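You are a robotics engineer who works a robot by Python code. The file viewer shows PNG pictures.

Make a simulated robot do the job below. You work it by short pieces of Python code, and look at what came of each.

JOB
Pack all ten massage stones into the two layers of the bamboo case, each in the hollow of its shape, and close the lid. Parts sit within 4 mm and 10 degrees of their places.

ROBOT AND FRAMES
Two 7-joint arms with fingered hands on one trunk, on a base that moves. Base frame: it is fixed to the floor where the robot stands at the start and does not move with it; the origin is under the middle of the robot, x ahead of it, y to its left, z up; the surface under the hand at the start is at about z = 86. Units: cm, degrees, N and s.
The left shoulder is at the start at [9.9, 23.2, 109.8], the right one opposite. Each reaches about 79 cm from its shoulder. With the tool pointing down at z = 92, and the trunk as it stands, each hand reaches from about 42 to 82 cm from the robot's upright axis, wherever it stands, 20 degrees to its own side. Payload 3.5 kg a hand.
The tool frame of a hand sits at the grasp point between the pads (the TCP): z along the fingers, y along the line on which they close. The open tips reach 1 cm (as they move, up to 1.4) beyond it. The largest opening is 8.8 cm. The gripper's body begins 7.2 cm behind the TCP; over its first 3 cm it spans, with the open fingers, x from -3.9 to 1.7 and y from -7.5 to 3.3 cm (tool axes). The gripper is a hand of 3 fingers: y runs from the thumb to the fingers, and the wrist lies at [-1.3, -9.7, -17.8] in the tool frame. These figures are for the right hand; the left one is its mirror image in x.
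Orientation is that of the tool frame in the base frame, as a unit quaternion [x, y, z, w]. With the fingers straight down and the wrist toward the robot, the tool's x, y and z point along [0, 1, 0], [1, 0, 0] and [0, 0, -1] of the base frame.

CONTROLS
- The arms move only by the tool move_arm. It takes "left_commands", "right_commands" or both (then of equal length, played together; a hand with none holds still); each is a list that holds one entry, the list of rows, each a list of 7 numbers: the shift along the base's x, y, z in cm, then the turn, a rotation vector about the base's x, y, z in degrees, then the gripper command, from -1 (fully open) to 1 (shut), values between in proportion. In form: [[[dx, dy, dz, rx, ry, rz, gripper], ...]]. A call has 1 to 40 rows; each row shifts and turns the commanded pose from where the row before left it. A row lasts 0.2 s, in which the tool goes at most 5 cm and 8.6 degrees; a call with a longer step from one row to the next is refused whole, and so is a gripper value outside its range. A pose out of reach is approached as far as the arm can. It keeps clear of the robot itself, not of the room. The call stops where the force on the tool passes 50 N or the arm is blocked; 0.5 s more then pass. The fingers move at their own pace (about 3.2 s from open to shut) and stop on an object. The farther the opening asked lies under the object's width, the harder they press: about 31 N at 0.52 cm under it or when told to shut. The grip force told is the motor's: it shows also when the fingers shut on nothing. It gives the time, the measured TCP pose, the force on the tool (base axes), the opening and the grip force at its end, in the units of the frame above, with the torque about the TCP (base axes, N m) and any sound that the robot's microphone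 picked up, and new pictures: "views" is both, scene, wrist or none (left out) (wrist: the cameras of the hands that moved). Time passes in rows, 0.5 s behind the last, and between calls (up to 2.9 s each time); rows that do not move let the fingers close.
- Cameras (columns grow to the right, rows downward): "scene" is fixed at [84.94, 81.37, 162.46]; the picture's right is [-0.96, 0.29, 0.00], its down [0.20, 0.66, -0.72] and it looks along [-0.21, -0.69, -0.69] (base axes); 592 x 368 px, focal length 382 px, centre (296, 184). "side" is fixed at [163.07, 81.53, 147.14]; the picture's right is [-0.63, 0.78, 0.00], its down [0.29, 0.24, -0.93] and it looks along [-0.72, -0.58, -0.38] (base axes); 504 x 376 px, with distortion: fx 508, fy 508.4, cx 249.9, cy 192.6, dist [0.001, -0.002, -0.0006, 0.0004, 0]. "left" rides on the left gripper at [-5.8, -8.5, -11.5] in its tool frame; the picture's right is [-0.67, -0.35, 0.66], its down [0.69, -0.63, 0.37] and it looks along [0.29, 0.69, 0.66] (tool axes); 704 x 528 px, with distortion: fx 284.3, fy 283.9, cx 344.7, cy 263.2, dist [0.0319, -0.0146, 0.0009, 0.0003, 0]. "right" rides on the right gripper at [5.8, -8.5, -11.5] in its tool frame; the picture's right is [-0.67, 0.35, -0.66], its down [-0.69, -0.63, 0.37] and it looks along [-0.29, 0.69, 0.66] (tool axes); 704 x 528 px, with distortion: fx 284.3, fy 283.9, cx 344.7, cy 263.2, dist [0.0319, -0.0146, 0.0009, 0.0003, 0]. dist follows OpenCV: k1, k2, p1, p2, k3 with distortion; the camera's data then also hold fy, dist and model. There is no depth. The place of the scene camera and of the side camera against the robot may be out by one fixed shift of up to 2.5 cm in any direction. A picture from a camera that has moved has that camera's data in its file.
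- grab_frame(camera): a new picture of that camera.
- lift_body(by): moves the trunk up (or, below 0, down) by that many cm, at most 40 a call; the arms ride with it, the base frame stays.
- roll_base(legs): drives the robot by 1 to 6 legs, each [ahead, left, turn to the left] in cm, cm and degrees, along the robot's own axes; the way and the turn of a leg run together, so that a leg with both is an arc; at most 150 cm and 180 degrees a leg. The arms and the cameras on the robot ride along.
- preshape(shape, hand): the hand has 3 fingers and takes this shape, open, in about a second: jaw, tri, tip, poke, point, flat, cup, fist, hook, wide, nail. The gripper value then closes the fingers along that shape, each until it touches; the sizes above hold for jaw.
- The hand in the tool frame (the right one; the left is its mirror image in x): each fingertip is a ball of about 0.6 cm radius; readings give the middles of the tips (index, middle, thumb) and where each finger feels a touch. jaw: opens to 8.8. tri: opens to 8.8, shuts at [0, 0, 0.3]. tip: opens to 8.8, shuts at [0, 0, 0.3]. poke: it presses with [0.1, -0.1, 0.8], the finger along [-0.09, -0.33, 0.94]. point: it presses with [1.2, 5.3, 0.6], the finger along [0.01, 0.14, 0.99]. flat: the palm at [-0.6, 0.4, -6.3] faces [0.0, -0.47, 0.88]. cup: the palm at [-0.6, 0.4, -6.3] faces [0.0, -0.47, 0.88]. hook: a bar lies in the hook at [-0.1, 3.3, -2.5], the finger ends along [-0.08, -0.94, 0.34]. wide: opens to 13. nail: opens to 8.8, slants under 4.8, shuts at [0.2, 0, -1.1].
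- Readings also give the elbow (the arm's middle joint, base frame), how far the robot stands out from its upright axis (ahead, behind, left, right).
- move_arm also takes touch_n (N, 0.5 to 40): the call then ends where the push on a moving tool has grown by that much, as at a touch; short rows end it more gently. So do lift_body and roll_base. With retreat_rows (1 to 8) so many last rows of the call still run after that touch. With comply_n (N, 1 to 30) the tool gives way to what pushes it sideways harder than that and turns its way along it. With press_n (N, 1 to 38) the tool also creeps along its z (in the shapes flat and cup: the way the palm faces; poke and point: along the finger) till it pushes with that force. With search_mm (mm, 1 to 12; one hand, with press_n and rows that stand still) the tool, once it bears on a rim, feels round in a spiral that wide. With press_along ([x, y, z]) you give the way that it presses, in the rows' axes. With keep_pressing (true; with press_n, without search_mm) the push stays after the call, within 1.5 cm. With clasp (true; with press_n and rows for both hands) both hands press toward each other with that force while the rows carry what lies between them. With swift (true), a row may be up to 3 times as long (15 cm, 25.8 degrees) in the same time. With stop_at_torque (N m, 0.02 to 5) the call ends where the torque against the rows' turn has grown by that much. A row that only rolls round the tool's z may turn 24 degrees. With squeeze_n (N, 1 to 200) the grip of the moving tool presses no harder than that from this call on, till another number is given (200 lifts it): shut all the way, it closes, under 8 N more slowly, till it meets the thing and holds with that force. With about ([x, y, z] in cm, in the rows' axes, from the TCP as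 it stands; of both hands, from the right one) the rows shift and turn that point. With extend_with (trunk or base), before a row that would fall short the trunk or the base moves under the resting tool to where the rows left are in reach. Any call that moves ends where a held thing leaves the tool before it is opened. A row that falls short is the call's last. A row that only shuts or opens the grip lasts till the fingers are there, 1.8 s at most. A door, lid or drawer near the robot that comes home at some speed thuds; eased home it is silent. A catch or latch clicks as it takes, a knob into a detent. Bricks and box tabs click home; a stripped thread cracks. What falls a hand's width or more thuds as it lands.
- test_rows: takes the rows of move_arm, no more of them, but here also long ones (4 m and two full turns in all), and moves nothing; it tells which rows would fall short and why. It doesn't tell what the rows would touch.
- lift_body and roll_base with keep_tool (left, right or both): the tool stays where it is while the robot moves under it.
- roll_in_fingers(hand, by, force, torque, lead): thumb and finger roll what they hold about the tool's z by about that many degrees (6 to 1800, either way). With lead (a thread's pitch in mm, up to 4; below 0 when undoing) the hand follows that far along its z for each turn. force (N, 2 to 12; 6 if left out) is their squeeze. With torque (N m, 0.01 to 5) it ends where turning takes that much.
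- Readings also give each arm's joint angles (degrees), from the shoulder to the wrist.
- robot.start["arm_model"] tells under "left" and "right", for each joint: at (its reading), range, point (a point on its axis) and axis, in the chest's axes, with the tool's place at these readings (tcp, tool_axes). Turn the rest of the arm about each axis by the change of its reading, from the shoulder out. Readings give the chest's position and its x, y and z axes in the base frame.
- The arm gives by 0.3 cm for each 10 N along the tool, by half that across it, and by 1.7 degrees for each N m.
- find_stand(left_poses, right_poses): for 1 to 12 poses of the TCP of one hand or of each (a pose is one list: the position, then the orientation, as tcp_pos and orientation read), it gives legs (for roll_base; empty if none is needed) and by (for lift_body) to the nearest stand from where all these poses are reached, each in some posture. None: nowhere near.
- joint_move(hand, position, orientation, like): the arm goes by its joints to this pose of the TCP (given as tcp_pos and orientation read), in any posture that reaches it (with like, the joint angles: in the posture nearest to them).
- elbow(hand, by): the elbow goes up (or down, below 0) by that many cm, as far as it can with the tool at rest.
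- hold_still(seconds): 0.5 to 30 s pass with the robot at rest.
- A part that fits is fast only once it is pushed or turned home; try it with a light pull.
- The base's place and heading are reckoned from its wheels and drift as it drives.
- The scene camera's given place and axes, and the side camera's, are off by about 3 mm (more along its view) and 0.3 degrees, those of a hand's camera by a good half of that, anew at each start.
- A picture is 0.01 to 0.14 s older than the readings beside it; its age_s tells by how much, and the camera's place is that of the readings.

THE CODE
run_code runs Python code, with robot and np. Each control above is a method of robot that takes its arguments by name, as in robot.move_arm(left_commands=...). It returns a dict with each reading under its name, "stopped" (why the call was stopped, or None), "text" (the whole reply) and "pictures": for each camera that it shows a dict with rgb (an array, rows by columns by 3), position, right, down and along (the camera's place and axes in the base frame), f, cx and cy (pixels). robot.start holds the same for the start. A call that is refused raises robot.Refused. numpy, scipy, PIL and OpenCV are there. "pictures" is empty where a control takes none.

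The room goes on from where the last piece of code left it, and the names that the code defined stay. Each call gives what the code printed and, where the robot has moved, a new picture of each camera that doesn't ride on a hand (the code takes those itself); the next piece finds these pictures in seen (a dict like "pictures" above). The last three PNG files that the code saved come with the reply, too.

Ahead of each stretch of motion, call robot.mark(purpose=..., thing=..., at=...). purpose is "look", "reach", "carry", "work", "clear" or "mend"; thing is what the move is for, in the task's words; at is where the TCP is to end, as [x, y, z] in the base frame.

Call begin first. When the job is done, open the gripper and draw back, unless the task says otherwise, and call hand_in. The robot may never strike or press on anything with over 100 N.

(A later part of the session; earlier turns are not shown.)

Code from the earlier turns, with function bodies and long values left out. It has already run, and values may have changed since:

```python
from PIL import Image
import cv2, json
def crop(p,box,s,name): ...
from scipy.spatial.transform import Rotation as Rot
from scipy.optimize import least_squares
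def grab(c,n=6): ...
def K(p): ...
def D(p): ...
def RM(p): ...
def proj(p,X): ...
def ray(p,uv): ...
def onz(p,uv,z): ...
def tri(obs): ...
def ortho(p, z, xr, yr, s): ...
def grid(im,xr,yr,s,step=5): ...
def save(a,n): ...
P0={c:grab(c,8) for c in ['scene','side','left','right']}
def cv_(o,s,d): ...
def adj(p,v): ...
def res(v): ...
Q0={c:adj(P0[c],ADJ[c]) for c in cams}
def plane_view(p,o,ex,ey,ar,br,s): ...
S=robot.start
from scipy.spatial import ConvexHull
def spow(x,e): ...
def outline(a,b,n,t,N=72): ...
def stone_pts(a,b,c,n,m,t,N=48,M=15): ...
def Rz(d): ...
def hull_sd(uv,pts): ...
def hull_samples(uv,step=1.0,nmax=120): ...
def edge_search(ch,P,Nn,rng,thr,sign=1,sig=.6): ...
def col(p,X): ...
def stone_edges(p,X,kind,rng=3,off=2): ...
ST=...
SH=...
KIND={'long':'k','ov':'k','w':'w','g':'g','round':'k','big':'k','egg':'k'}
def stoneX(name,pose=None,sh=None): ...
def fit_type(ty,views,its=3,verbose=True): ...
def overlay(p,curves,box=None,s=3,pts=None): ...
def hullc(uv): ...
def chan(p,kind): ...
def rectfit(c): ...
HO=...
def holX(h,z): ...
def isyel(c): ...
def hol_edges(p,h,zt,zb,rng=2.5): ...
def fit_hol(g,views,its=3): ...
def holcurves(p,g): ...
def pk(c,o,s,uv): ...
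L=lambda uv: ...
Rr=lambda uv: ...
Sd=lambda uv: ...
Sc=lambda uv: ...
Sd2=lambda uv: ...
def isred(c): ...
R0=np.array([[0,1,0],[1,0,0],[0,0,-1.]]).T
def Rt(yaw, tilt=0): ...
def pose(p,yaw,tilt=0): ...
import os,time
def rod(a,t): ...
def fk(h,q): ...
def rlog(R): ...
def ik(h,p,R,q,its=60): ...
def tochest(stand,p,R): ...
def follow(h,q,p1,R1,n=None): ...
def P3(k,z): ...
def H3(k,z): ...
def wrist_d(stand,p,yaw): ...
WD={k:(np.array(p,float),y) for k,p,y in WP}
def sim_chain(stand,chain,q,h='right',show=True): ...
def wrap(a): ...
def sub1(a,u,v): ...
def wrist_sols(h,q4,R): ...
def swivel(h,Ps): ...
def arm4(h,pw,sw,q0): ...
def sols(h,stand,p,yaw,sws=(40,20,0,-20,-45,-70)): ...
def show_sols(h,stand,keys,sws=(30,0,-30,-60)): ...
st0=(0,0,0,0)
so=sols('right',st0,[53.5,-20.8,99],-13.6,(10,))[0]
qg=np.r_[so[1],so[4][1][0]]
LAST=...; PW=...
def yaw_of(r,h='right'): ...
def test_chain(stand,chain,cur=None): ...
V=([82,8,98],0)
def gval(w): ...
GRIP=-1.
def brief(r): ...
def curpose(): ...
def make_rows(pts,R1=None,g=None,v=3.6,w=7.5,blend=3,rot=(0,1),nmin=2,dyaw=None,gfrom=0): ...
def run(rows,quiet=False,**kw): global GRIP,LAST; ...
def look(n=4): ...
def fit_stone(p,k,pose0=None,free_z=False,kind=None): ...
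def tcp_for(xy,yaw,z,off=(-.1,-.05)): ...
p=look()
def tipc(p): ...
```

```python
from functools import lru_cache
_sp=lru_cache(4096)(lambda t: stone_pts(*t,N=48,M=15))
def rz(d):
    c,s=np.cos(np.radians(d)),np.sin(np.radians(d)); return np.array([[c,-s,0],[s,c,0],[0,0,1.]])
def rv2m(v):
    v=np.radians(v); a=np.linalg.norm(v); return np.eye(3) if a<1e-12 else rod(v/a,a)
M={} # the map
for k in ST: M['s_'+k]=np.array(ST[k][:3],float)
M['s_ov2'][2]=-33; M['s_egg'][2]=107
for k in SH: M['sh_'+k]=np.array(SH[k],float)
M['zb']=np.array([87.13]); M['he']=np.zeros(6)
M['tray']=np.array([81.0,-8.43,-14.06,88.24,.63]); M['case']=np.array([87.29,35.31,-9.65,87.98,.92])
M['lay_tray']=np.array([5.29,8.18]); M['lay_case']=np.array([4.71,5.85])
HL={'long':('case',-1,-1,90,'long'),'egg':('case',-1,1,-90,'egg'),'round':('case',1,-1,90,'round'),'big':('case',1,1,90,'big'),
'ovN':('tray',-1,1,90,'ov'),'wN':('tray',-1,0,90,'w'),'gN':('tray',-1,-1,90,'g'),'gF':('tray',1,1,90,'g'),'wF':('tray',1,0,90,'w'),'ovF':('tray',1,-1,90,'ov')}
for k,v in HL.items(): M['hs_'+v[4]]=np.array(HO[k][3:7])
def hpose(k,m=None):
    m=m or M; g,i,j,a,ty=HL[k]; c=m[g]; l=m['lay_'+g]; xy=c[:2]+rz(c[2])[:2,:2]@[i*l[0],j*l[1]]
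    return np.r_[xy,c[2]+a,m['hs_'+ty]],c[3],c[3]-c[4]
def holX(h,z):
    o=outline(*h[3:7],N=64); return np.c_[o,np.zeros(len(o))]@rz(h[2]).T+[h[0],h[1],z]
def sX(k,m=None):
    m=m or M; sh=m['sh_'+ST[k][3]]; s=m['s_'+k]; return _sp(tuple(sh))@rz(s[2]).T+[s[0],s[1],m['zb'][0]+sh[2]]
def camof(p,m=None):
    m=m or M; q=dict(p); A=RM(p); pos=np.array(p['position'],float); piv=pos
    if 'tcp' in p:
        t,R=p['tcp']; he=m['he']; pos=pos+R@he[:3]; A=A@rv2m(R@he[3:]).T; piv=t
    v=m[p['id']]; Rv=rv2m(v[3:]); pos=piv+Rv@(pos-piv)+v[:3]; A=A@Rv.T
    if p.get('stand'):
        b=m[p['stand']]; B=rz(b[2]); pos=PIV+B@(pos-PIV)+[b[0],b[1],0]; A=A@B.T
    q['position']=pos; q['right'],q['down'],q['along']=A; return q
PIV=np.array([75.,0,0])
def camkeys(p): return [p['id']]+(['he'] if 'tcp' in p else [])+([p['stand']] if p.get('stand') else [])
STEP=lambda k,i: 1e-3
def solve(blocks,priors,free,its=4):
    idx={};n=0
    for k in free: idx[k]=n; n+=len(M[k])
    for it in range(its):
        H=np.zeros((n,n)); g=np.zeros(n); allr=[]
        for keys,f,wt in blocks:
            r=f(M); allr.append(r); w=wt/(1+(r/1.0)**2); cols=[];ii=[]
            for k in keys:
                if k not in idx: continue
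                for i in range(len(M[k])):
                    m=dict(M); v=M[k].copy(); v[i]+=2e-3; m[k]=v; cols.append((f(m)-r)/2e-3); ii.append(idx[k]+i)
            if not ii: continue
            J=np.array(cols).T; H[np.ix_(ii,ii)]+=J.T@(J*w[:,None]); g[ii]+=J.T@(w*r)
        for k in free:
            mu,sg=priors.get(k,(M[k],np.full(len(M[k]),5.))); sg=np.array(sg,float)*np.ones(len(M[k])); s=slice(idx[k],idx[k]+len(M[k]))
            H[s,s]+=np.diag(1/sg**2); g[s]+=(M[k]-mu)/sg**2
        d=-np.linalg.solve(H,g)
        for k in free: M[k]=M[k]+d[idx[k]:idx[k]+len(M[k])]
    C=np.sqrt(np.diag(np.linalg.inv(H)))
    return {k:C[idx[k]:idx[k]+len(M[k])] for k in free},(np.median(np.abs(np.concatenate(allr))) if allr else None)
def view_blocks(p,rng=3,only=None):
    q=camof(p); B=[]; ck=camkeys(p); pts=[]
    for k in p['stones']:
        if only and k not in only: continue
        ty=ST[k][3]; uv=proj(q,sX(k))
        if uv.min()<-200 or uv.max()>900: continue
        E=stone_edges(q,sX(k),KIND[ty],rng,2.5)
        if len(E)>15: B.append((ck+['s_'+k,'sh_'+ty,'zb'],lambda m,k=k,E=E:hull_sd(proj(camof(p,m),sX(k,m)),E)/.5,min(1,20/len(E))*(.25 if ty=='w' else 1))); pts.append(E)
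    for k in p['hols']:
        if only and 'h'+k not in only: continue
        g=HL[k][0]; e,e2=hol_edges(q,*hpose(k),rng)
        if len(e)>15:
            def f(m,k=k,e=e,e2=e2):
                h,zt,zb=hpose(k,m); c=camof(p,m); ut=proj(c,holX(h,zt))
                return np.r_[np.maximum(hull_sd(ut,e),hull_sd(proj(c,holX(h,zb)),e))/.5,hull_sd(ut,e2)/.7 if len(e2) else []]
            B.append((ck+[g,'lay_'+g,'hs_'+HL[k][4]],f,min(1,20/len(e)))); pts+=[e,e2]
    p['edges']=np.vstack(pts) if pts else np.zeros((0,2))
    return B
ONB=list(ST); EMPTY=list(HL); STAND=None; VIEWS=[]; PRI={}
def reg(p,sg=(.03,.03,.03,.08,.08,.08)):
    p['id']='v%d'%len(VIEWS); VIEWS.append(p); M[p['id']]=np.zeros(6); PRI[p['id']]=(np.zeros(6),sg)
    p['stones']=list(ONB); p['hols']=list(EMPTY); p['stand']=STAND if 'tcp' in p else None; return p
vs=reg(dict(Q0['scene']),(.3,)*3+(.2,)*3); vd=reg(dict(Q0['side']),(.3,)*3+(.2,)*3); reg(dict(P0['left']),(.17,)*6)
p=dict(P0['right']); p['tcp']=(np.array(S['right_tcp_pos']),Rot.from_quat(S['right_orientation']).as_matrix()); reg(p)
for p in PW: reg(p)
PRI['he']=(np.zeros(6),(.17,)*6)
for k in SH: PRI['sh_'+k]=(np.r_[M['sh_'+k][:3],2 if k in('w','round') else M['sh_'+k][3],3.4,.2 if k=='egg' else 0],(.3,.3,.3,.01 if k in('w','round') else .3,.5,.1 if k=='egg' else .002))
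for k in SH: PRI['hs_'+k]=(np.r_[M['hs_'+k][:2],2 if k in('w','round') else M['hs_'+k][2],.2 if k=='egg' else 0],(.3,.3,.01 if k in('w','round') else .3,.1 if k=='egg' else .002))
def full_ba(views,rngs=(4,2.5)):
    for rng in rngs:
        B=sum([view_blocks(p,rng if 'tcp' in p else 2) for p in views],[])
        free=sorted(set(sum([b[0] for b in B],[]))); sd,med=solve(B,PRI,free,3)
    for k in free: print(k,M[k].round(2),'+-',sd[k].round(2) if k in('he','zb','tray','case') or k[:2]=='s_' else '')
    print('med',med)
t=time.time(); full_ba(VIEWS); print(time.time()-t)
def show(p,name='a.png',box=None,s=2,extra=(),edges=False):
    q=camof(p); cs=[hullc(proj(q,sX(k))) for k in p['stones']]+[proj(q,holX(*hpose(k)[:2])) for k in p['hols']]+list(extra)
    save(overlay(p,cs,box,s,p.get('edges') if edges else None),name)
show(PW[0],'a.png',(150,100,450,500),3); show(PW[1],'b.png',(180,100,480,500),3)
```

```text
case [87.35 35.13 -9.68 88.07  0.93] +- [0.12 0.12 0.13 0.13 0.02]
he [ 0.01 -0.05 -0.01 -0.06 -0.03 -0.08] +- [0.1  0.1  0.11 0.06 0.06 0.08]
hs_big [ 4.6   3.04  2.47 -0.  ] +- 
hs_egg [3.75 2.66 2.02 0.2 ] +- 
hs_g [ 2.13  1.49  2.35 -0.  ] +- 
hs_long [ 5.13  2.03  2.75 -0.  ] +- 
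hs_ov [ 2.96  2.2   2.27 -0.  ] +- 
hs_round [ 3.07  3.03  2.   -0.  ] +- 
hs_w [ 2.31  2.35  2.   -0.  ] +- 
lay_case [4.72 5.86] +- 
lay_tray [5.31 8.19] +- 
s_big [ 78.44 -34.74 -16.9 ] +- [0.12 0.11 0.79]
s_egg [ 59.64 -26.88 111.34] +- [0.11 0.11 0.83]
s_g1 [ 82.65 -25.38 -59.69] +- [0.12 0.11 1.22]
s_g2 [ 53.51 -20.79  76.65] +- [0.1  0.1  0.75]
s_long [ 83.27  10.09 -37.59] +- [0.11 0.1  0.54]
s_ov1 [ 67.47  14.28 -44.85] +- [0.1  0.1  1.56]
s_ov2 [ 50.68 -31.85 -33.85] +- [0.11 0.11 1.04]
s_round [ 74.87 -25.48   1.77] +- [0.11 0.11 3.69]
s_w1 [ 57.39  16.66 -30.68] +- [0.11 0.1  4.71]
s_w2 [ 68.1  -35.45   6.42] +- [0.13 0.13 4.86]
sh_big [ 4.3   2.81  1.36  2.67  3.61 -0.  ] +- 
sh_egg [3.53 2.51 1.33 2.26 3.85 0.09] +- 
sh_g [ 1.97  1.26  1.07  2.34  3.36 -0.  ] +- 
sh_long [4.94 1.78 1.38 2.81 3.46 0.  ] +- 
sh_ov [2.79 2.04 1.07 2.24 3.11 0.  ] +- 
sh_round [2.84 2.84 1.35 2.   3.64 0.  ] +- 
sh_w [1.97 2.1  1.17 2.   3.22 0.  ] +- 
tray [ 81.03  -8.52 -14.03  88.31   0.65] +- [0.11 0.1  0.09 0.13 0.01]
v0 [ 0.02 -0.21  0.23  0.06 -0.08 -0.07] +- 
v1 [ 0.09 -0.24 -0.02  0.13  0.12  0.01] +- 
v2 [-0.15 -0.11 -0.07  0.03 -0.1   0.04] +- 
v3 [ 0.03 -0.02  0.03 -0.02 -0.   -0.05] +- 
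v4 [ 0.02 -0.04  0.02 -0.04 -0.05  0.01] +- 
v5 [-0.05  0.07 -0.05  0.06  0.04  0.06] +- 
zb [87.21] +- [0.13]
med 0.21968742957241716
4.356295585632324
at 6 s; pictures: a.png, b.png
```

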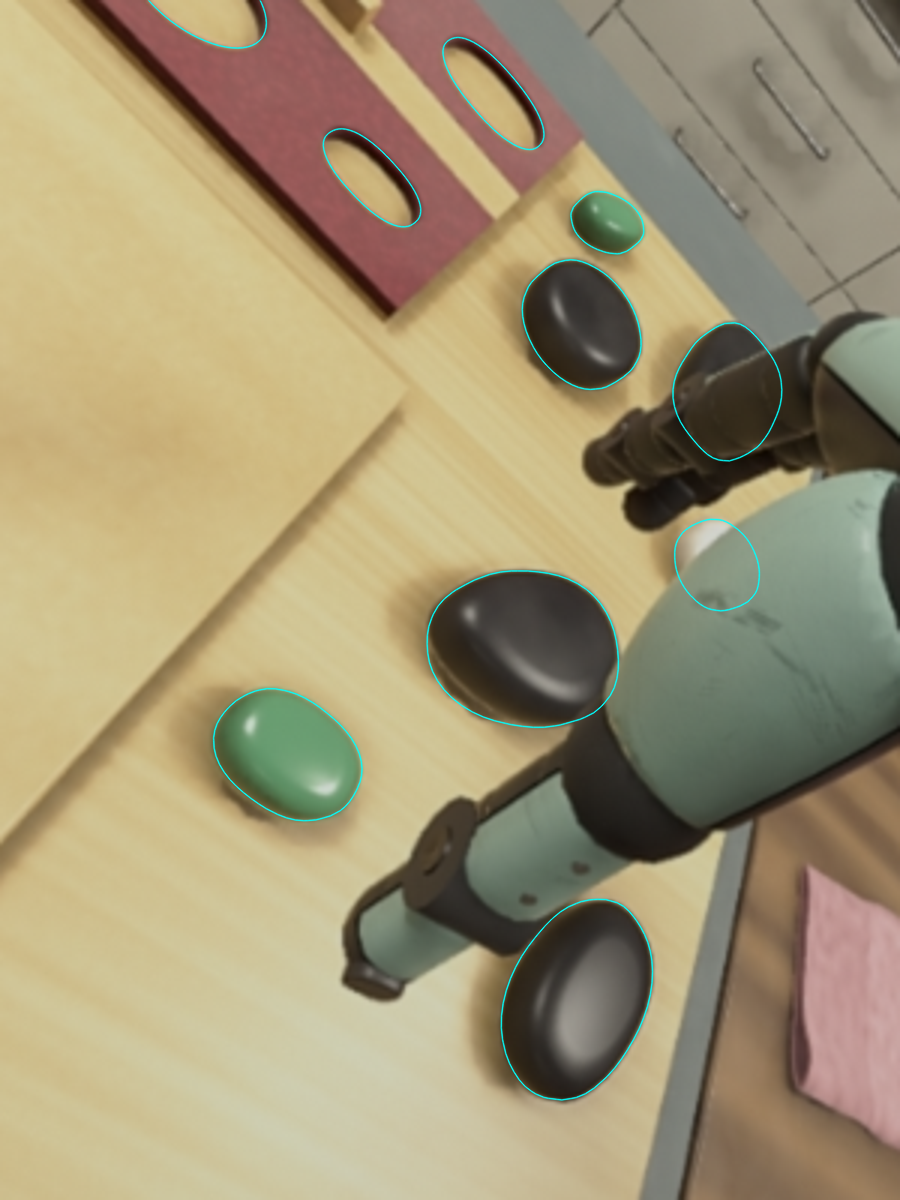

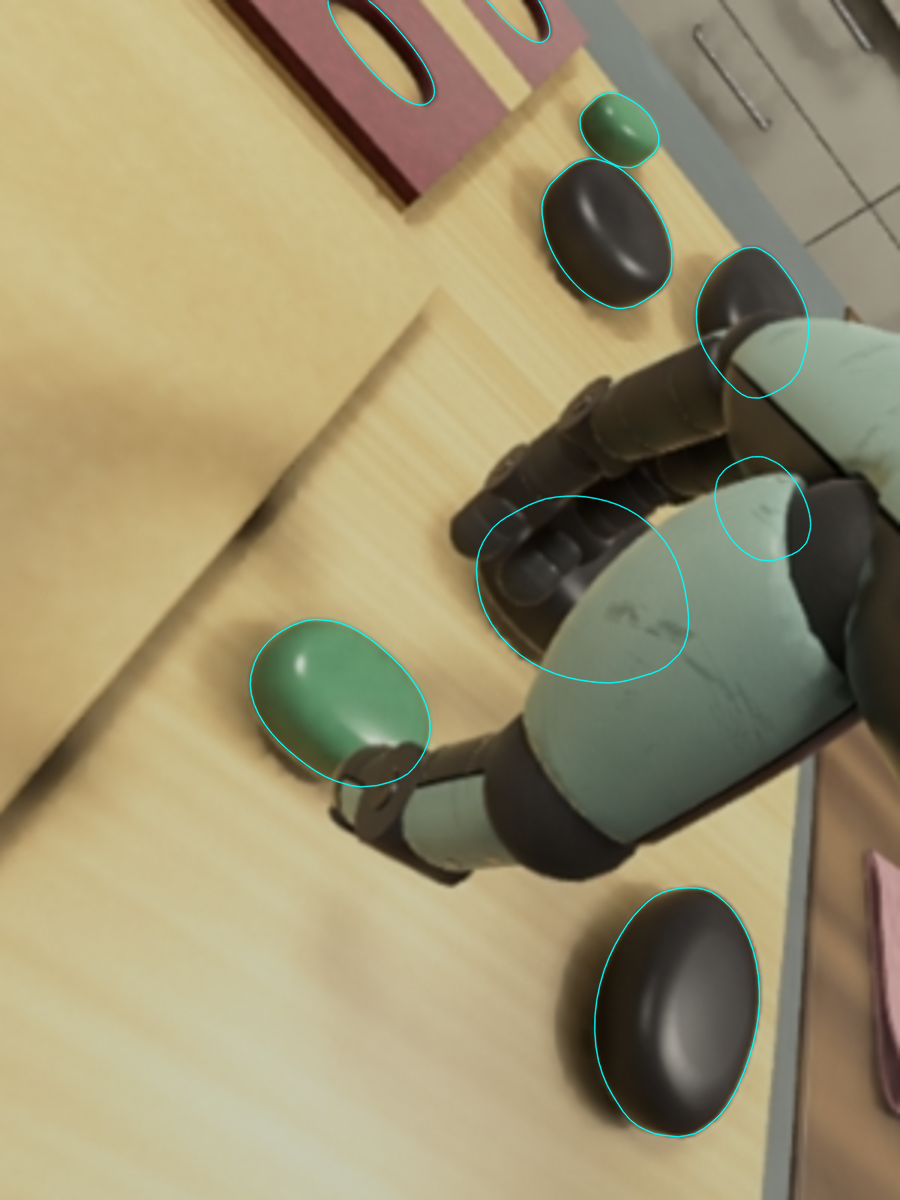

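```python
s=M['s_g2']; yaw=s[2]-90
rows=make_rows([tcp_for(s,yaw,88.78)],Rt(yaw),v=2)
rows+=[[0,0,0,0,0,0,1]]
run(rows,squeeze_n=10)
p=look(); ONB.remove('g2'); reg(p)
show(p,'a.png',(200,180,480,460),4,extra=[hullc(proj(camof(p),sX('g2')))])
```

```text
t 9.4 stop None | tcp [53.5, -20.54, 88.85] yaw -13.6 F [0.5, -0.1, 0.6] T [0.0, 0.04, -0.01] w 1.92 gf 10.5
   tips [[0.49, 1.4, 0.4], [-0.86, 1.53, 0.33], [0.04, -1.76, 0.3]] q [92.3, 71.9, -80.2, 121.8, 80.9, -91.9, 119.2] elbow [30.68, -44.85, 112.44]
    {'right_touch': [[0.36, 0.96, 0.25], [-0.88, 1.1, 0.33], [0.05, -1.43, 0.29]], "right joints allow a turn about the tool's z of": [40.0, -150.0]}
at 9 s; pictures: scene, side, a.png
```

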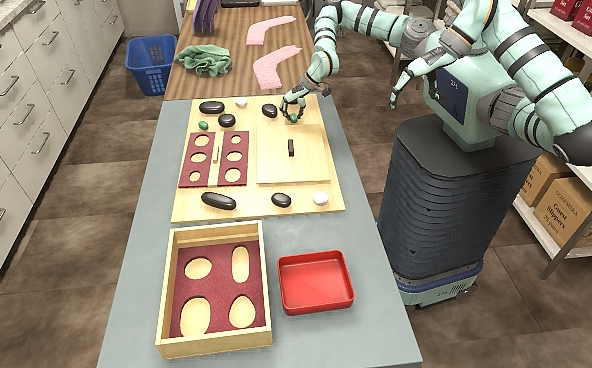

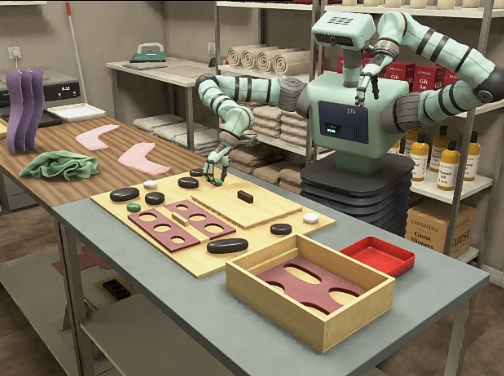

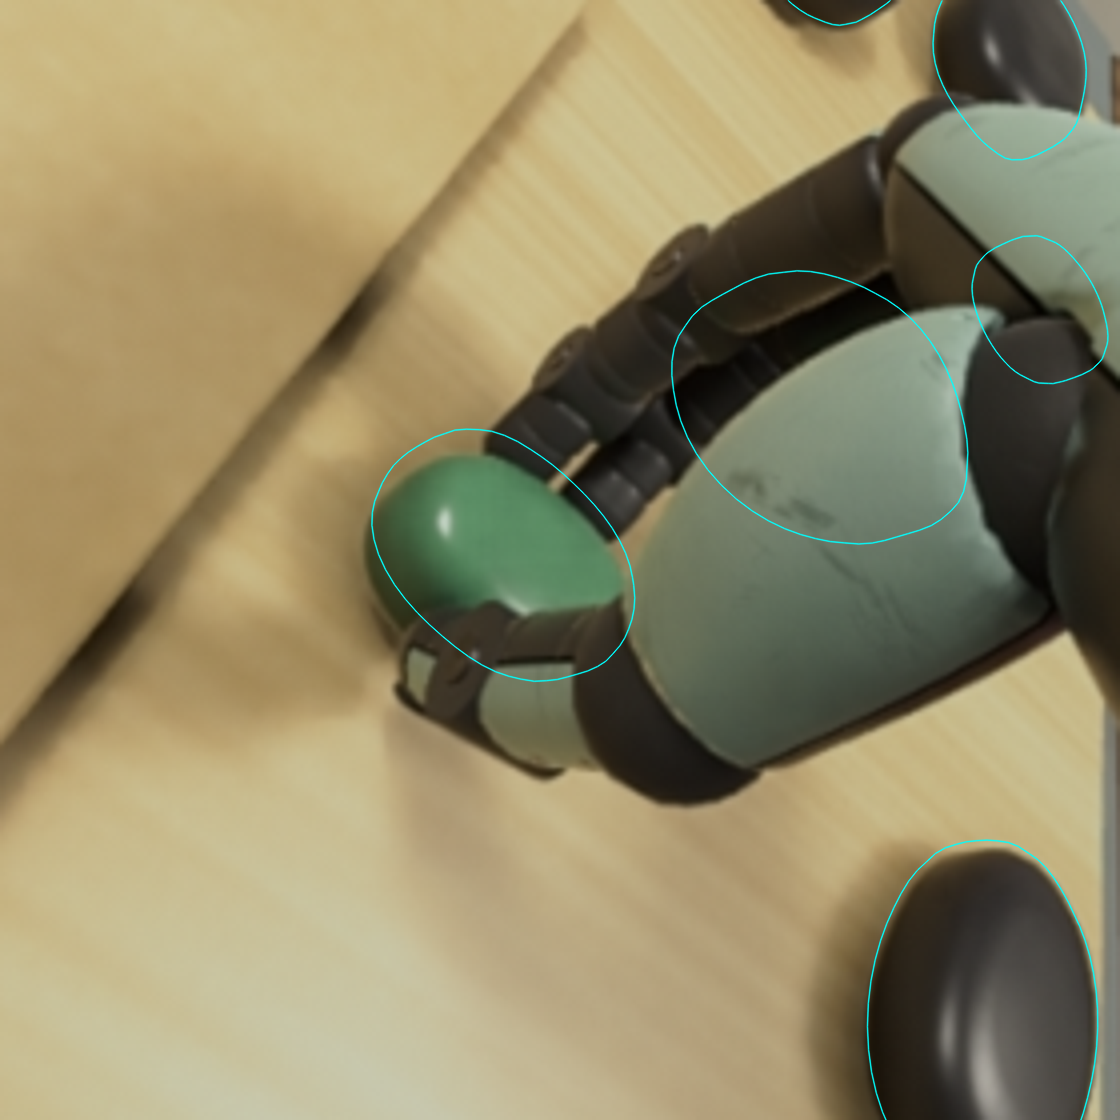

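```python
def localise(p,rngs=(6,3,2),extra=()):
    for rng in rngs:
        B=view_blocks(p,rng); sd,med=solve(B,PRI,[p['id']]+list(extra),3)
    print('loc',p['id'],M[p['id']].round(2),'+-',sd[p['id']].round(2),'n',len(B),'med',None if med is None else round(med,2),{k:M[k].round(2) for k in extra})
def seg_d(E,a,b):
    t=np.clip((E-a)@(b-a)/((b-a)@(b-a)),0,1); return np.linalg.norm(E-a-t[:,None]*(b-a),axis=1),t
HANDPOLY=np.array([(704,228),(600,268),(500,215),(435,200),(418,212),(418,255),(385,280),(358,315),(350,340),(338,352),(338,375),(360,392),(385,392),(465,345),(560,480),(560,528),(704,528)],np.float32)
def hand_free(p,E):
    if 'tips' not in p or len(E)==0: return np.ones(len(E),bool)
    t,R=p['tcp']; T=p['tips']; ok=np.array([cv2.pointPolygonTest(HANDPOLY,(float(e[0]),float(e[1])),False)<0 for e in E])
    segs=[(T[0],[1.0,min(4.6,T[0][1]+1.7),-2.9],.7,1.0),([1.0,min(4.6,T[0][1]+1.7),-2.9],[1,2.2,-6.5],1,1),(T[1],[-1.4,min(5.3,T[1][1]+2.2),-3],.7,1.0),([-1.4,min(5.3,T[1][1]+2.2),-3],[-1.4,2.3,-6.8],1,1),(T[2],[0,min(-3.2,T[2][1]*.5-1.9),-1.3],.75,1.05),([0,min(-3.2,T[2][1]*.5-1.9),-1.3],[.3,-3.6,-4.5],1.05,1.1)]
    for a,b,ra,rb in segs:
        A=t+R@np.array(a); B=t+R@np.array(b); ua,ub=proj(p,np.array([A,B])); d,s=seg_d(E,ua,ub)
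        ok&=d>(ra*(1-s)/((A-p['position'])@p['along'])+rb*s/((B-p['position'])@p['along']))*p['f']+1
    return ok
_se=stone_edges
def stone_edges(p,X,kind,rng=3,off=2):
    E=_se(p,X,kind,rng,off); return E[hand_free(p,E)]
def toolcam(p):
    t,R=p['tcp']; q=dict(p); he=M['he']
    q['position']=CAMT+he[:3]; q['right'],q['down'],q['along']=CAMR@rv2m(he[3:]).T; return q
CAMT=np.mean([p['tcp'][1].T@(p['position']-p['tcp'][0]) for p in PW],0); CAMR=Rot.from_matrix([RM(p)@p['tcp'][1] for p in PW]).mean().as_matrix()
print([p['tcp'][1].T@(p['position']-p['tcp'][0]) for p in PW])
def tcp_map(p):
    q=camof(p); c=toolcam(p); R=RM(q).T@RM(c); return q['position']-R@c['position'],R
def fit_held(p,k,pos0,Rs0,sgp=(.25,.25,.06),sgr=(3,3,8),rngs=(9,5,3),touch=True,name='a.png'):
    ty=ST[k][3]; sh=M['sh_'+ty]; X=stone_pts(*sh,N=72,M=21); c=toolcam(p); v=np.zeros(6); f=p['rgb'].astype(float)
    ch={'k':f[...,0],'g':400*(f[...,0]-f[...,1])/(f[...,0]+f[...,1]+20)+f[...,0],'w':chan(p,'w')}[KIND[ty]]
    W=lambda v:X@(rv2m(v[3:])@Rs0).T+pos0+v[:3]
    tp=np.array([t for t in LAST.get('right_touch',[]) if t is not None]) if touch else []
    for rng in rngs:
        Pp,Nn=hull_samples(proj(c,W(v)),1.5,160); E,ok=edge_search(ch,Pp,Nn,rng,4,1,.8)
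        o=col(p,E+3*Nn); ok&=(o[:,0]-o[:,2]>18)&(o[:,0]>1.1*o[:,1])&(o[:,0]>65); ok&=hand_free(p,E); E=E[ok]
        def res(v):
            w=W(v); r=hull_sd(proj(c,w),E)/.8; r=np.sign(r)*np.sqrt(np.log1p(r*r))*np.sqrt(min(1,25/max(1,len(E))))
            out=np.r_[r,v[:3]/sgp,v[3:]/sgr]
            if len(tp)>=2:
                e=ConvexHull(w).equations; d=(tp@e[:,:3].T+e[:,3]).max(1); out=np.r_[out,(d-d.mean())/.06]
            return out
        s=least_squares(res,v,x_scale=[.1]*3+[3]*3); v=s.x
    pos=pos0+v[:3]; Rs=rv2m(v[3:])@Rs0; r=hull_sd(proj(c,W(v)),E)
    sd=np.sqrt(np.diag(np.linalg.inv(s.jac.T@s.jac)))
    print('held',k,'pos',pos.round(2),'change',v.round(2),'+-',sd.round(2),'n',len(E),'med',np.median(np.abs(r)).round(2),'euler in level tool',Rot.from_matrix(R0@Rs).as_euler('ZYX',degrees=True).round(1))
    show(p,name,(200,170,480,450),4,extra=[hullc(proj(c,W(v)))]); 
    im=np.array(Image.open(name))
    for e in E: cv2.circle(im,tuple(int(t) for t in (e+.5-[200,170])*4),2,(255,0,255),-1)
    save(im,name)
    return pos,Rs
for q in VIEWS[3:]: PRI[q['id']]=(np.zeros(6),(.06,)*3+(.12,)*3)
reg.__defaults__=((.06,)*3+(.12,)*3,)
def on_board_in_tool(p,k):
    t,R=tcp_map(p); s=M['s_'+k]; return R.T@(np.array([s[0],s[1],M['zb'][0]+M['sh_'+ST[k][3]][2]])-t),R.T@rz(s[2])
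p=PW[-1]; localise(p)
HELD=fit_held(p,'g2',*on_board_in_tool(p,'g2'))
def place_pose(k,hk,held,yaw_near,dz=0):
    h,zt,zf=hpose(hk); pos,Rs=held; ty=ST[k][3]
    ax=R0@Rs[:,0]; a=np.degrees(np.arctan2(ax[1],ax[0])); yaw=h[2]-a; per=360 if ty=='egg' else 180
    yaw=yaw_near if ty in('w','round') else (yaw-yaw_near+per/2)%per-per/2+yaw_near
    return np.array([h[0],h[1],zf+M['sh_'+ty][2]+dz])-Rt(yaw)@pos,yaw
tp,yaw=place_pose('g2','gN',HELD,-14); print(tp,yaw)
```

```text
[array([  5.9 ,  -8.45, -11.53]), array([  5.79,  -8.36, -11.64]), array([  5.59,  -8.49, -11.5 ])]
loc v6 [ 0.12  0.06  0.03 -0.01 -0.    0.02] +- [0.01 0.02 0.01 0.05 0.03 0.05] n 8 med 0.19 {}
held g2 pos [-0.25 -0.18  0.56] change [-0.07 -0.2   0.03  0.74 -0.22 -2.84] +- [0.02 0.03 0.04 2.74 2.4  2.45] n 40 med 0.17 euler in level tool [93.1  0.3  0.8]
[ 74.14 -15.    89.3 ] -17.14257336895386
at 9 s; pictures: a.png
```

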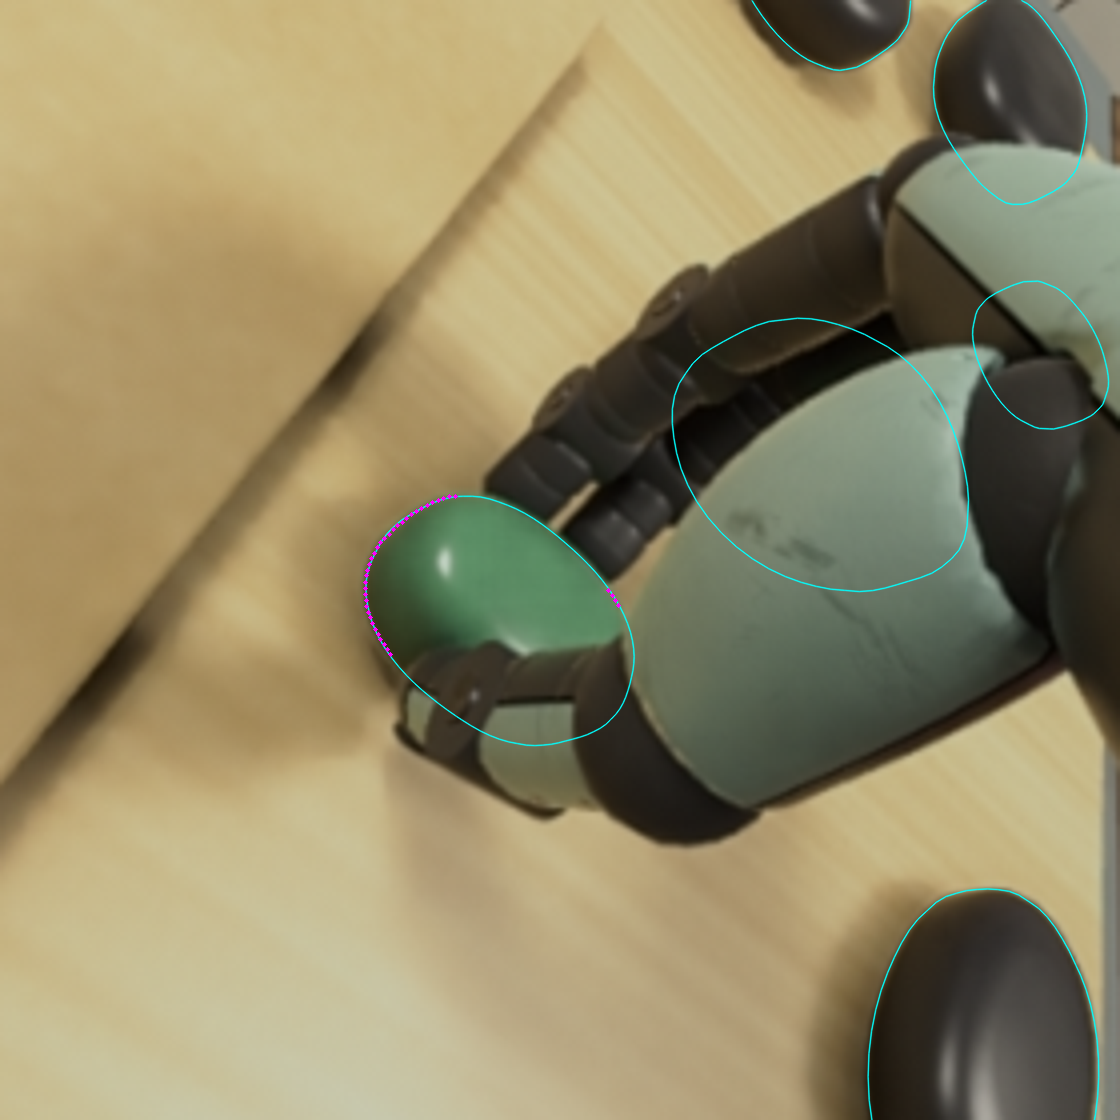

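```python
CAMT=np.array([5.8,-8.47,-11.53])
def rawpose(): return np.array(LAST['right_tcp_pos'],float),Rot.from_quat(LAST['right_orientation']).as_matrix()
def curpose():
    p=VIEWS[-1]
    if p.get('t')==LAST['time_s'] and p.get('loc'): return tcp_map(p)
    t,R=rawpose()
    if STAND: b=M[STAND]; B=rz(b[2]); return PIV+B@(t-PIV)+[b[0],b[1],0],B@R
    return t,R
def look(n=4,loc=True,**kw):
    p=grab('right',n); p['tcp']=rawpose(); p['tips']=np.array(LAST['right_fingertips']); p['base']=LAST['robot x, y, heading']; p['t']=LAST['time_s']; PW.append(p); reg(p)
    if loc: localise(p,**kw); p['loc']=True; t,R=tcp_map(p); print('   tcp by sight',t.round(2),'rot',Rot.from_matrix(R@R0).as_euler('ZYX',degrees=True).round(1))
    return p
def run(rows,quiet=False,**kw):
    global LAST,GRIP
    assert len(rows)<=40,len(rows)
    LAST=robot.move_arm(right_commands=[to_odo(rows)],**kw); GRIP=rows[-1][6]
    if not quiet: brief(LAST)
    return LAST
def to_odo(rows):
    B=rz(-M[STAND][2]) if STAND else np.eye(3)
    return [[*map(float,B@r[:3]),*map(float,B@r[3:6]),float(r[6])] for r in map(np.array,rows)]
def check(rows):
    t=robot.test_rows(right_commands=[to_odo(rows)])['text'].split('\n')[0]
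    assert 'every row is in reach' in t,t
p=PW[-1]; p['t']=LAST['time_s']; p['loc']=True
HELD=fit_held(p,'g2',*on_board_in_tool(p,'g2'))
tp,yaw=place_pose('g2','gN',HELD,-14)
c,_=curpose(); Z=np.array([0,0,1.])
robot.mark(purpose="carry",thing="small green massage stone",at=list(map(float,tp)))
rows=make_rows([c+Z*5,tp+Z*4.5,tp+Z*2.2],Rt(yaw),rot=(.15,.9)); check(rows); run(rows)
p=look(); HELD2=fit_held(p,'g2',*HELD,sgp=(.1,.1,.1),sgr=(4,4,3),rngs=(5,3))
print(place_pose('g2','gN',HELD2,-14)); show(p,'b.png',edges=True)
```

```text
held g2 pos [-0.21 -0.19  0.6 ] change [-0.08 -0.18  0.04  1.16 -0.09 -3.94] +- [0.02 0.03 0.04 2.73 2.39 2.5 ] n 39 med 0.17 euler in level tool [94.2  0.2  1.2]
t 12.0 stop stopped in row 10 (right hand): the held thing left the tool; the commanded pose is now the measured one | tcp [74.12, -14.88, 91.45] yaw -18.2 F [0.0, 0.5, -0.1] T [-0.02, -0.01, -0.01] w 0.62 gf 0.0
   tips [[0.52, 0.59, 0.34], [-0.91, 0.92, 0.3], [0.01, -0.87, 0.19]] q [99.2, 36.1, -74.9, 53.5, 83.5, -82.6, 86.3] elbow [39.65, -28.75, 109.99]
    {"right joints allow a turn about the tool's z of": [30.0, -70.0], 'stopped in row 10 (right hand)': 'the held thing left the tool; the commanded pose is now the measured one'}
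loc v7 [-0.07 -0.   -0.02  0.13 -0.06  0.04] +- [0.01 0.01 0.01 0.04 0.05 0.03] n 9 med 0.55 {}
   tcp by sight [ 74.18 -14.98  91.46] rot [-18.1  -0.2  -0.1]
held g2 pos [-0.33 -0.15  0.53] change [-0.13  0.04 -0.07  0.19  1.62  0.37] +- [0.07 0.1  0.09 4.   3.9  3.  ] n 2 med 1.61 euler in level tool [93.8 -1.5  1.3]
(array([ 74.14, -14.91,  89.27]), np.float64(-17.879647221041395))
at 13 s; pictures: scene, side, a.png, b.png
```

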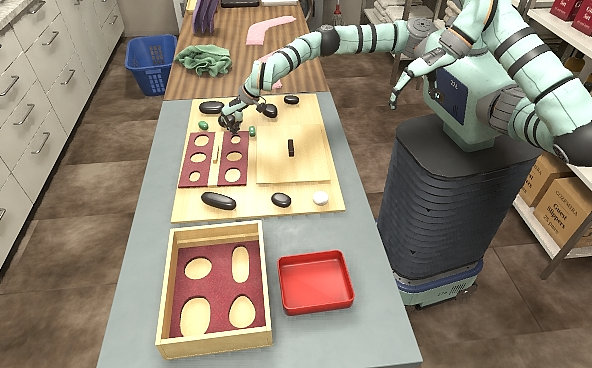

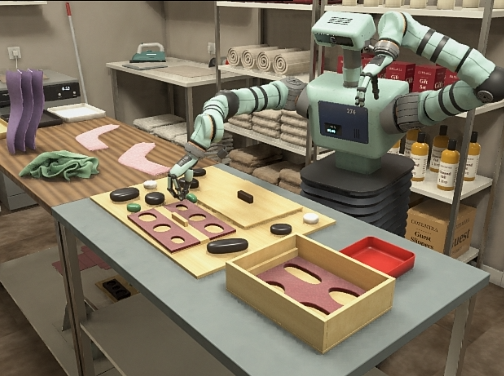

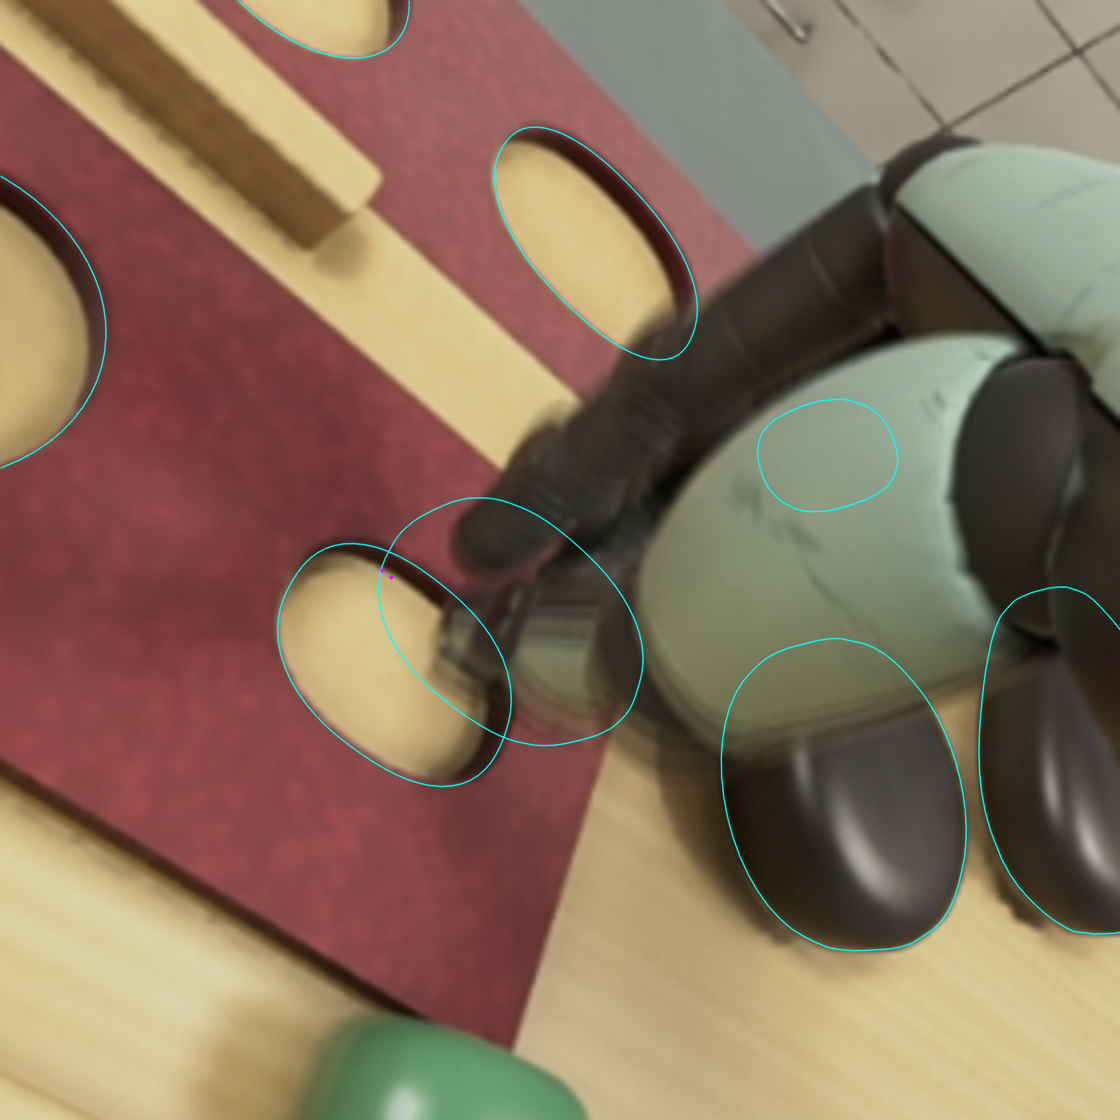

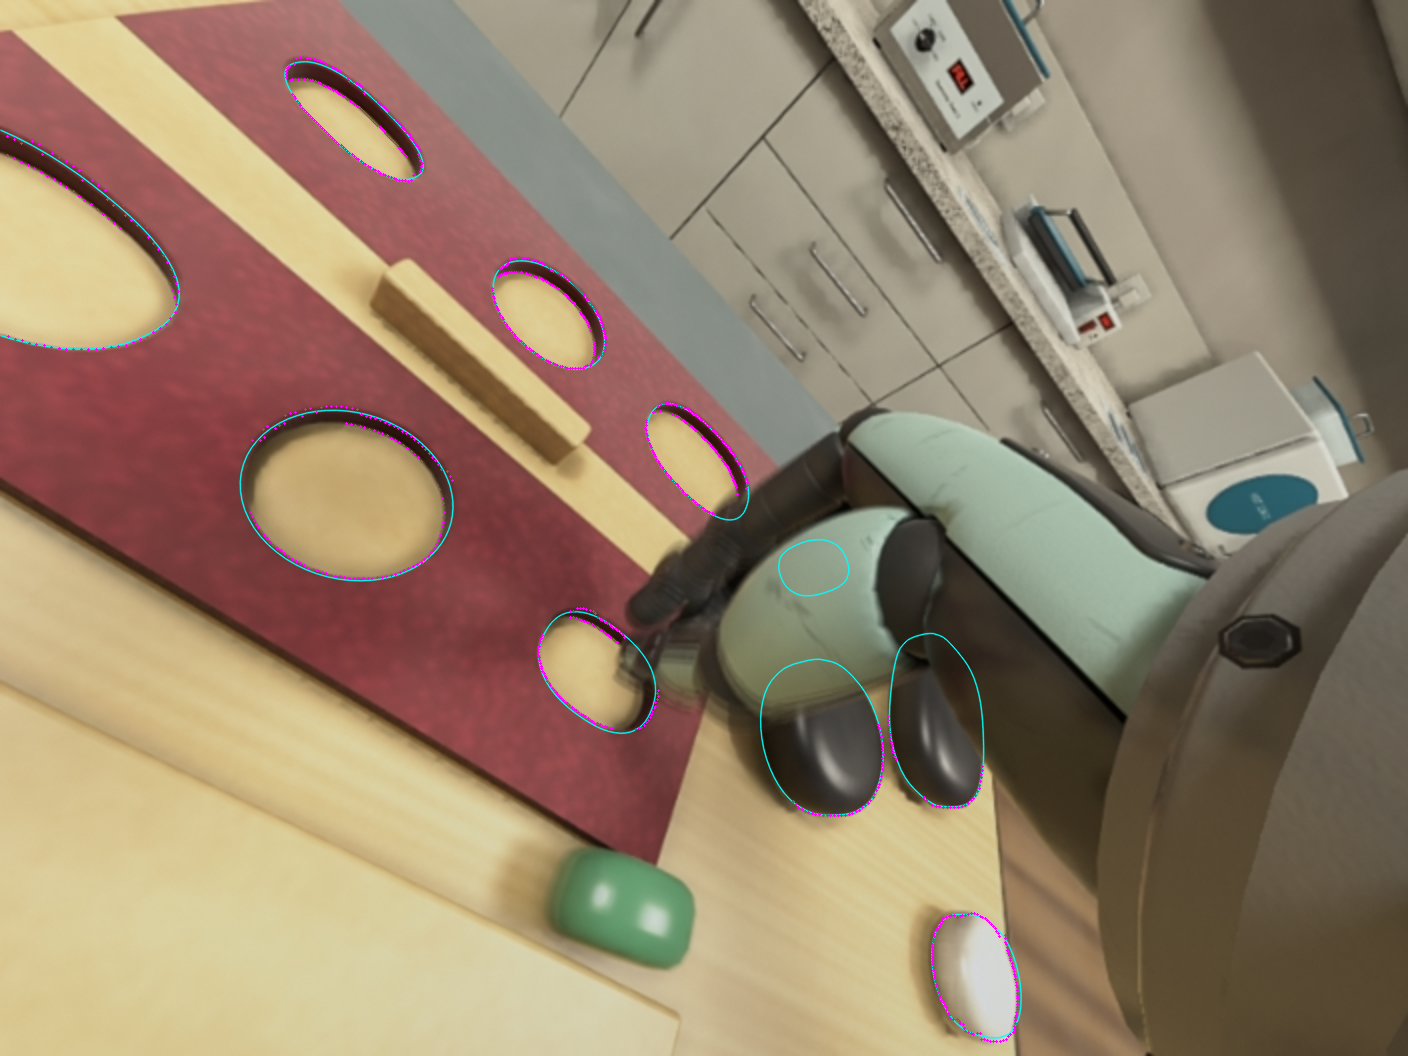

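```python
print(LAST['text'])
p=look(); ps=grab('scene',4); pd=grab('side',4); pl=grab('left',4)
def fixedview(c,n=4):
    g=grab(c,n); q=camof(vs if c=='scene' else vd); q['rgb']=g['rgb']; return q
qs=fixedview('scene'); qd=fixedview('side')
crop(p,(230,380,400,528),7,'a.png')
A=np.array(Image.fromarray(ps['rgb']).crop((225,105,285,155)).resize((600,500),Image.BICUBIC)); B=np.array(Image.fromarray(pd['rgb']).crop((160,170,220,220)).resize((600,500),Image.BICUBIC)); C=np.array(Image.fromarray(pl['rgb']).crop((540,10,660,110)).resize((600,500),Image.BICUBIC))
save(np.hstack([A,B,C]),'b.png')
```

```text
time_s: 12.0
left_tcp_pos: [39.75, 21.53, 117.63]
left_orientation: [0.707, 0.707, -0.002, 0.0]
left_force: [0.1, 0.1, 0.5]
left_torque: [0.03, -0.01, 0.03]
left_gripper_width: 8.79
left_finger_force: 0.1
left_shape: jaw
left_fingertips: [[-0.5, 4.9, 0.25], [0.84, 5.05, 0.26], [-0.07, -5.04, 0.16]]
left_joint angles: [118.5, 87.7, -48.6, 124.4, 147.2, -127.2, 112.6]
left_elbow: [23.07, 47.4, 122.6]
right_tcp_pos: [74.12, -14.88, 91.45]
right_orientation: [0.81, 0.586, 0.0, 0.003]
right_force: [0.0, 0.5, -0.1]
right_torque: [-0.02, -0.01, -0.01]
right_gripper_width: 0.62
right_finger_force: 0.0
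right_shape: jaw
right_fingertips: [[0.52, 0.59, 0.34], [-0.91, 0.92, 0.3], [0.01, -0.87, 0.19]]
right_joint angles: [99.2, 36.1, -74.9, 53.5, 83.5, -82.6, 86.3]
right_elbow: [39.65, -28.75, 109.99]
right joints allow a turn about the tool's z of: [30.0, -70.0]
trunk travel left (down, up): [-16.3, 29.1]
robot x, y, heading: [-0.02, 0.06, -0.1]
stands out: [78.2, 23.1, 54.0, 35.1]
chest position: [4.13, 0.02, 108.22]
chest axes: [[0.9741, -0.0001, -0.2261], [-0.0001, 1.0, -0.0007], [0.2261, 0.0007, 0.9741]]
stopped in row 10 (right hand): the held thing left the tool; the commanded pose is now the measured one
loc v8 [-0.07 -0.   -0.03  0.11 -0.07  0.02] +- [0.01 0.01 0.01 0.04 0.05 0.03] n 9 med 0.55 {}
   tcp by sight [ 74.19 -14.99  91.46] rot [-18.2  -0.2  -0.1]
at 13 s; pictures: a.png, b.png
```

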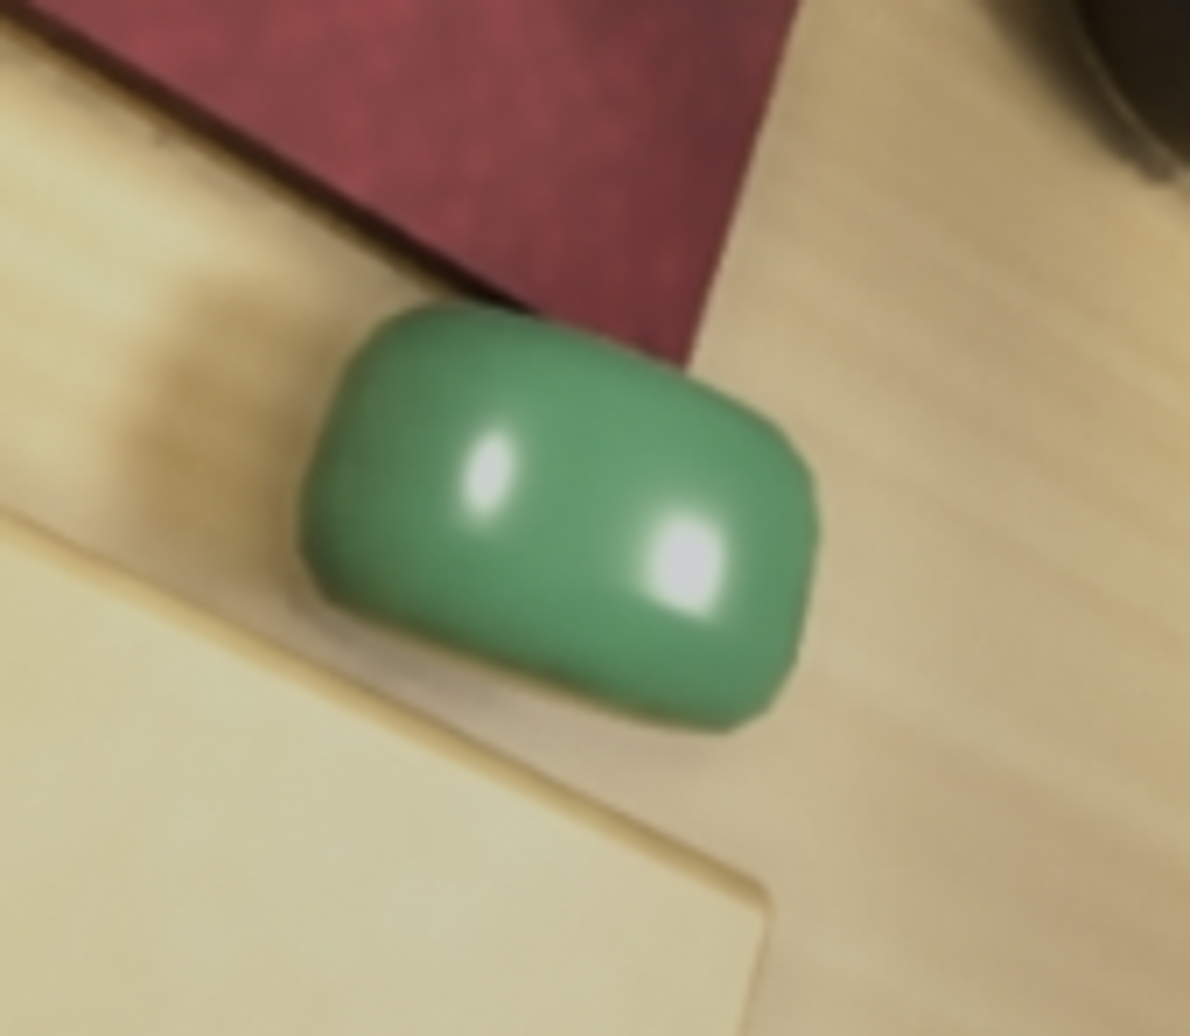

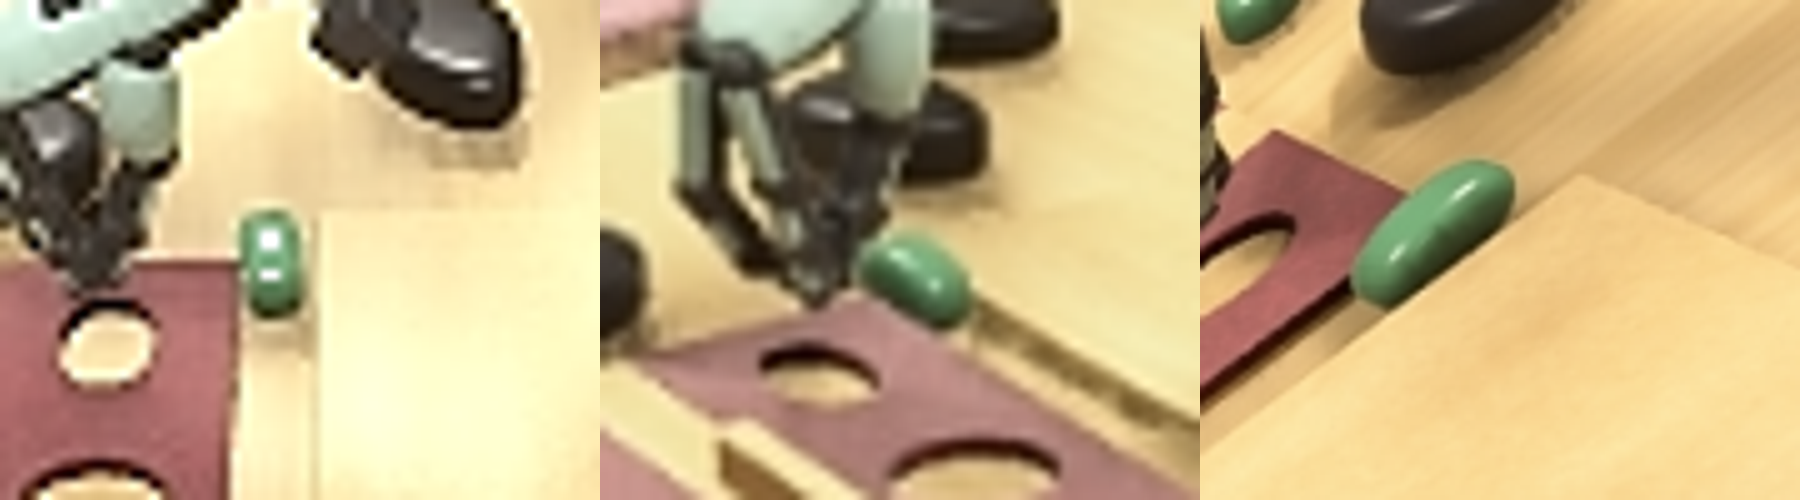

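```python
ql=camof(VIEWS[2]); ql['rgb']=pl['rgb']
def gch(p):
    f=p['rgb'].astype(float); return 400*(f[...,0]-f[...,1])/(f[...,0]+f[...,1]+20)+f[...,0]
def fit_free(views,k,pos0,Rs0,rngs=(10,5,3),wts=None):
    sh=M['sh_'+ST[k][3]]; X=stone_pts(*sh,N=72,M=21); v=np.zeros(6); W=lambda v:X@(rv2m(v[3:])@Rs0).T+pos0+v[:3]
    for rng in rngs:
        Es=[]
        for q in views:
            Pp,Nn=hull_samples(proj(q,W(v)),1.5,160); E,ok=edge_search(gch(q),Pp,Nn,rng if 'tcp' in q else 3,6,1,.8); Es.append(E[ok])
        s=least_squares(lambda v:np.r_[np.concatenate([hull_sd(proj(q,W(v)),E)/.6 for q,E in zip(views,Es)]),(W(v)[:,2].min()-M['zb'][0])/.02],v,loss='soft_l1',x_scale=[.1]*3+[3]*3); v=s.x
    Rs=rv2m(v[3:])@Rs0; print(pos0+v[:3],Rot.from_matrix(Rs).as_euler('ZYX',degrees=True),s.cost,[len(E) for E in Es])
    return pos0+v[:3],Rs,W(v)
qr=camof(p)
c0=onz(qr,(230+560/7,380+515/7),88.4)[0]; print(c0)
ims=[]
for roll in(0,45,90):
    pos,Rs,W=fit_free([qr,qs,qd,ql],'g2',c0,Rot.from_euler('ZYX',[78,0,roll],degrees=True).as_matrix())
    ims.append(np.vstack([overlay(qr,[hullc(proj(qr,W))],(260,410,360,500),5),overlay(ql,[hullc(proj(ql,W))],(555,30,605,70),10)]))
save(np.hstack(ims),'a.png')
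```

```text
[ 68.22 -17.22  88.4 ]
[ 68.25 -17.23  88.47] [82.15  1.42 -9.51] 333.58094114512994 [133, 20, 22, 62]
[ 68.29 -17.2   88.51] [81.26  4.76 84.8 ] 185.23739260912294 [142, 20, 22, 62]
[ 68.29 -17.2   88.51] [81.28  4.77 84.81] 185.2255217998149 [142, 20, 22, 62]
at 13 s; pictures: a.png
```

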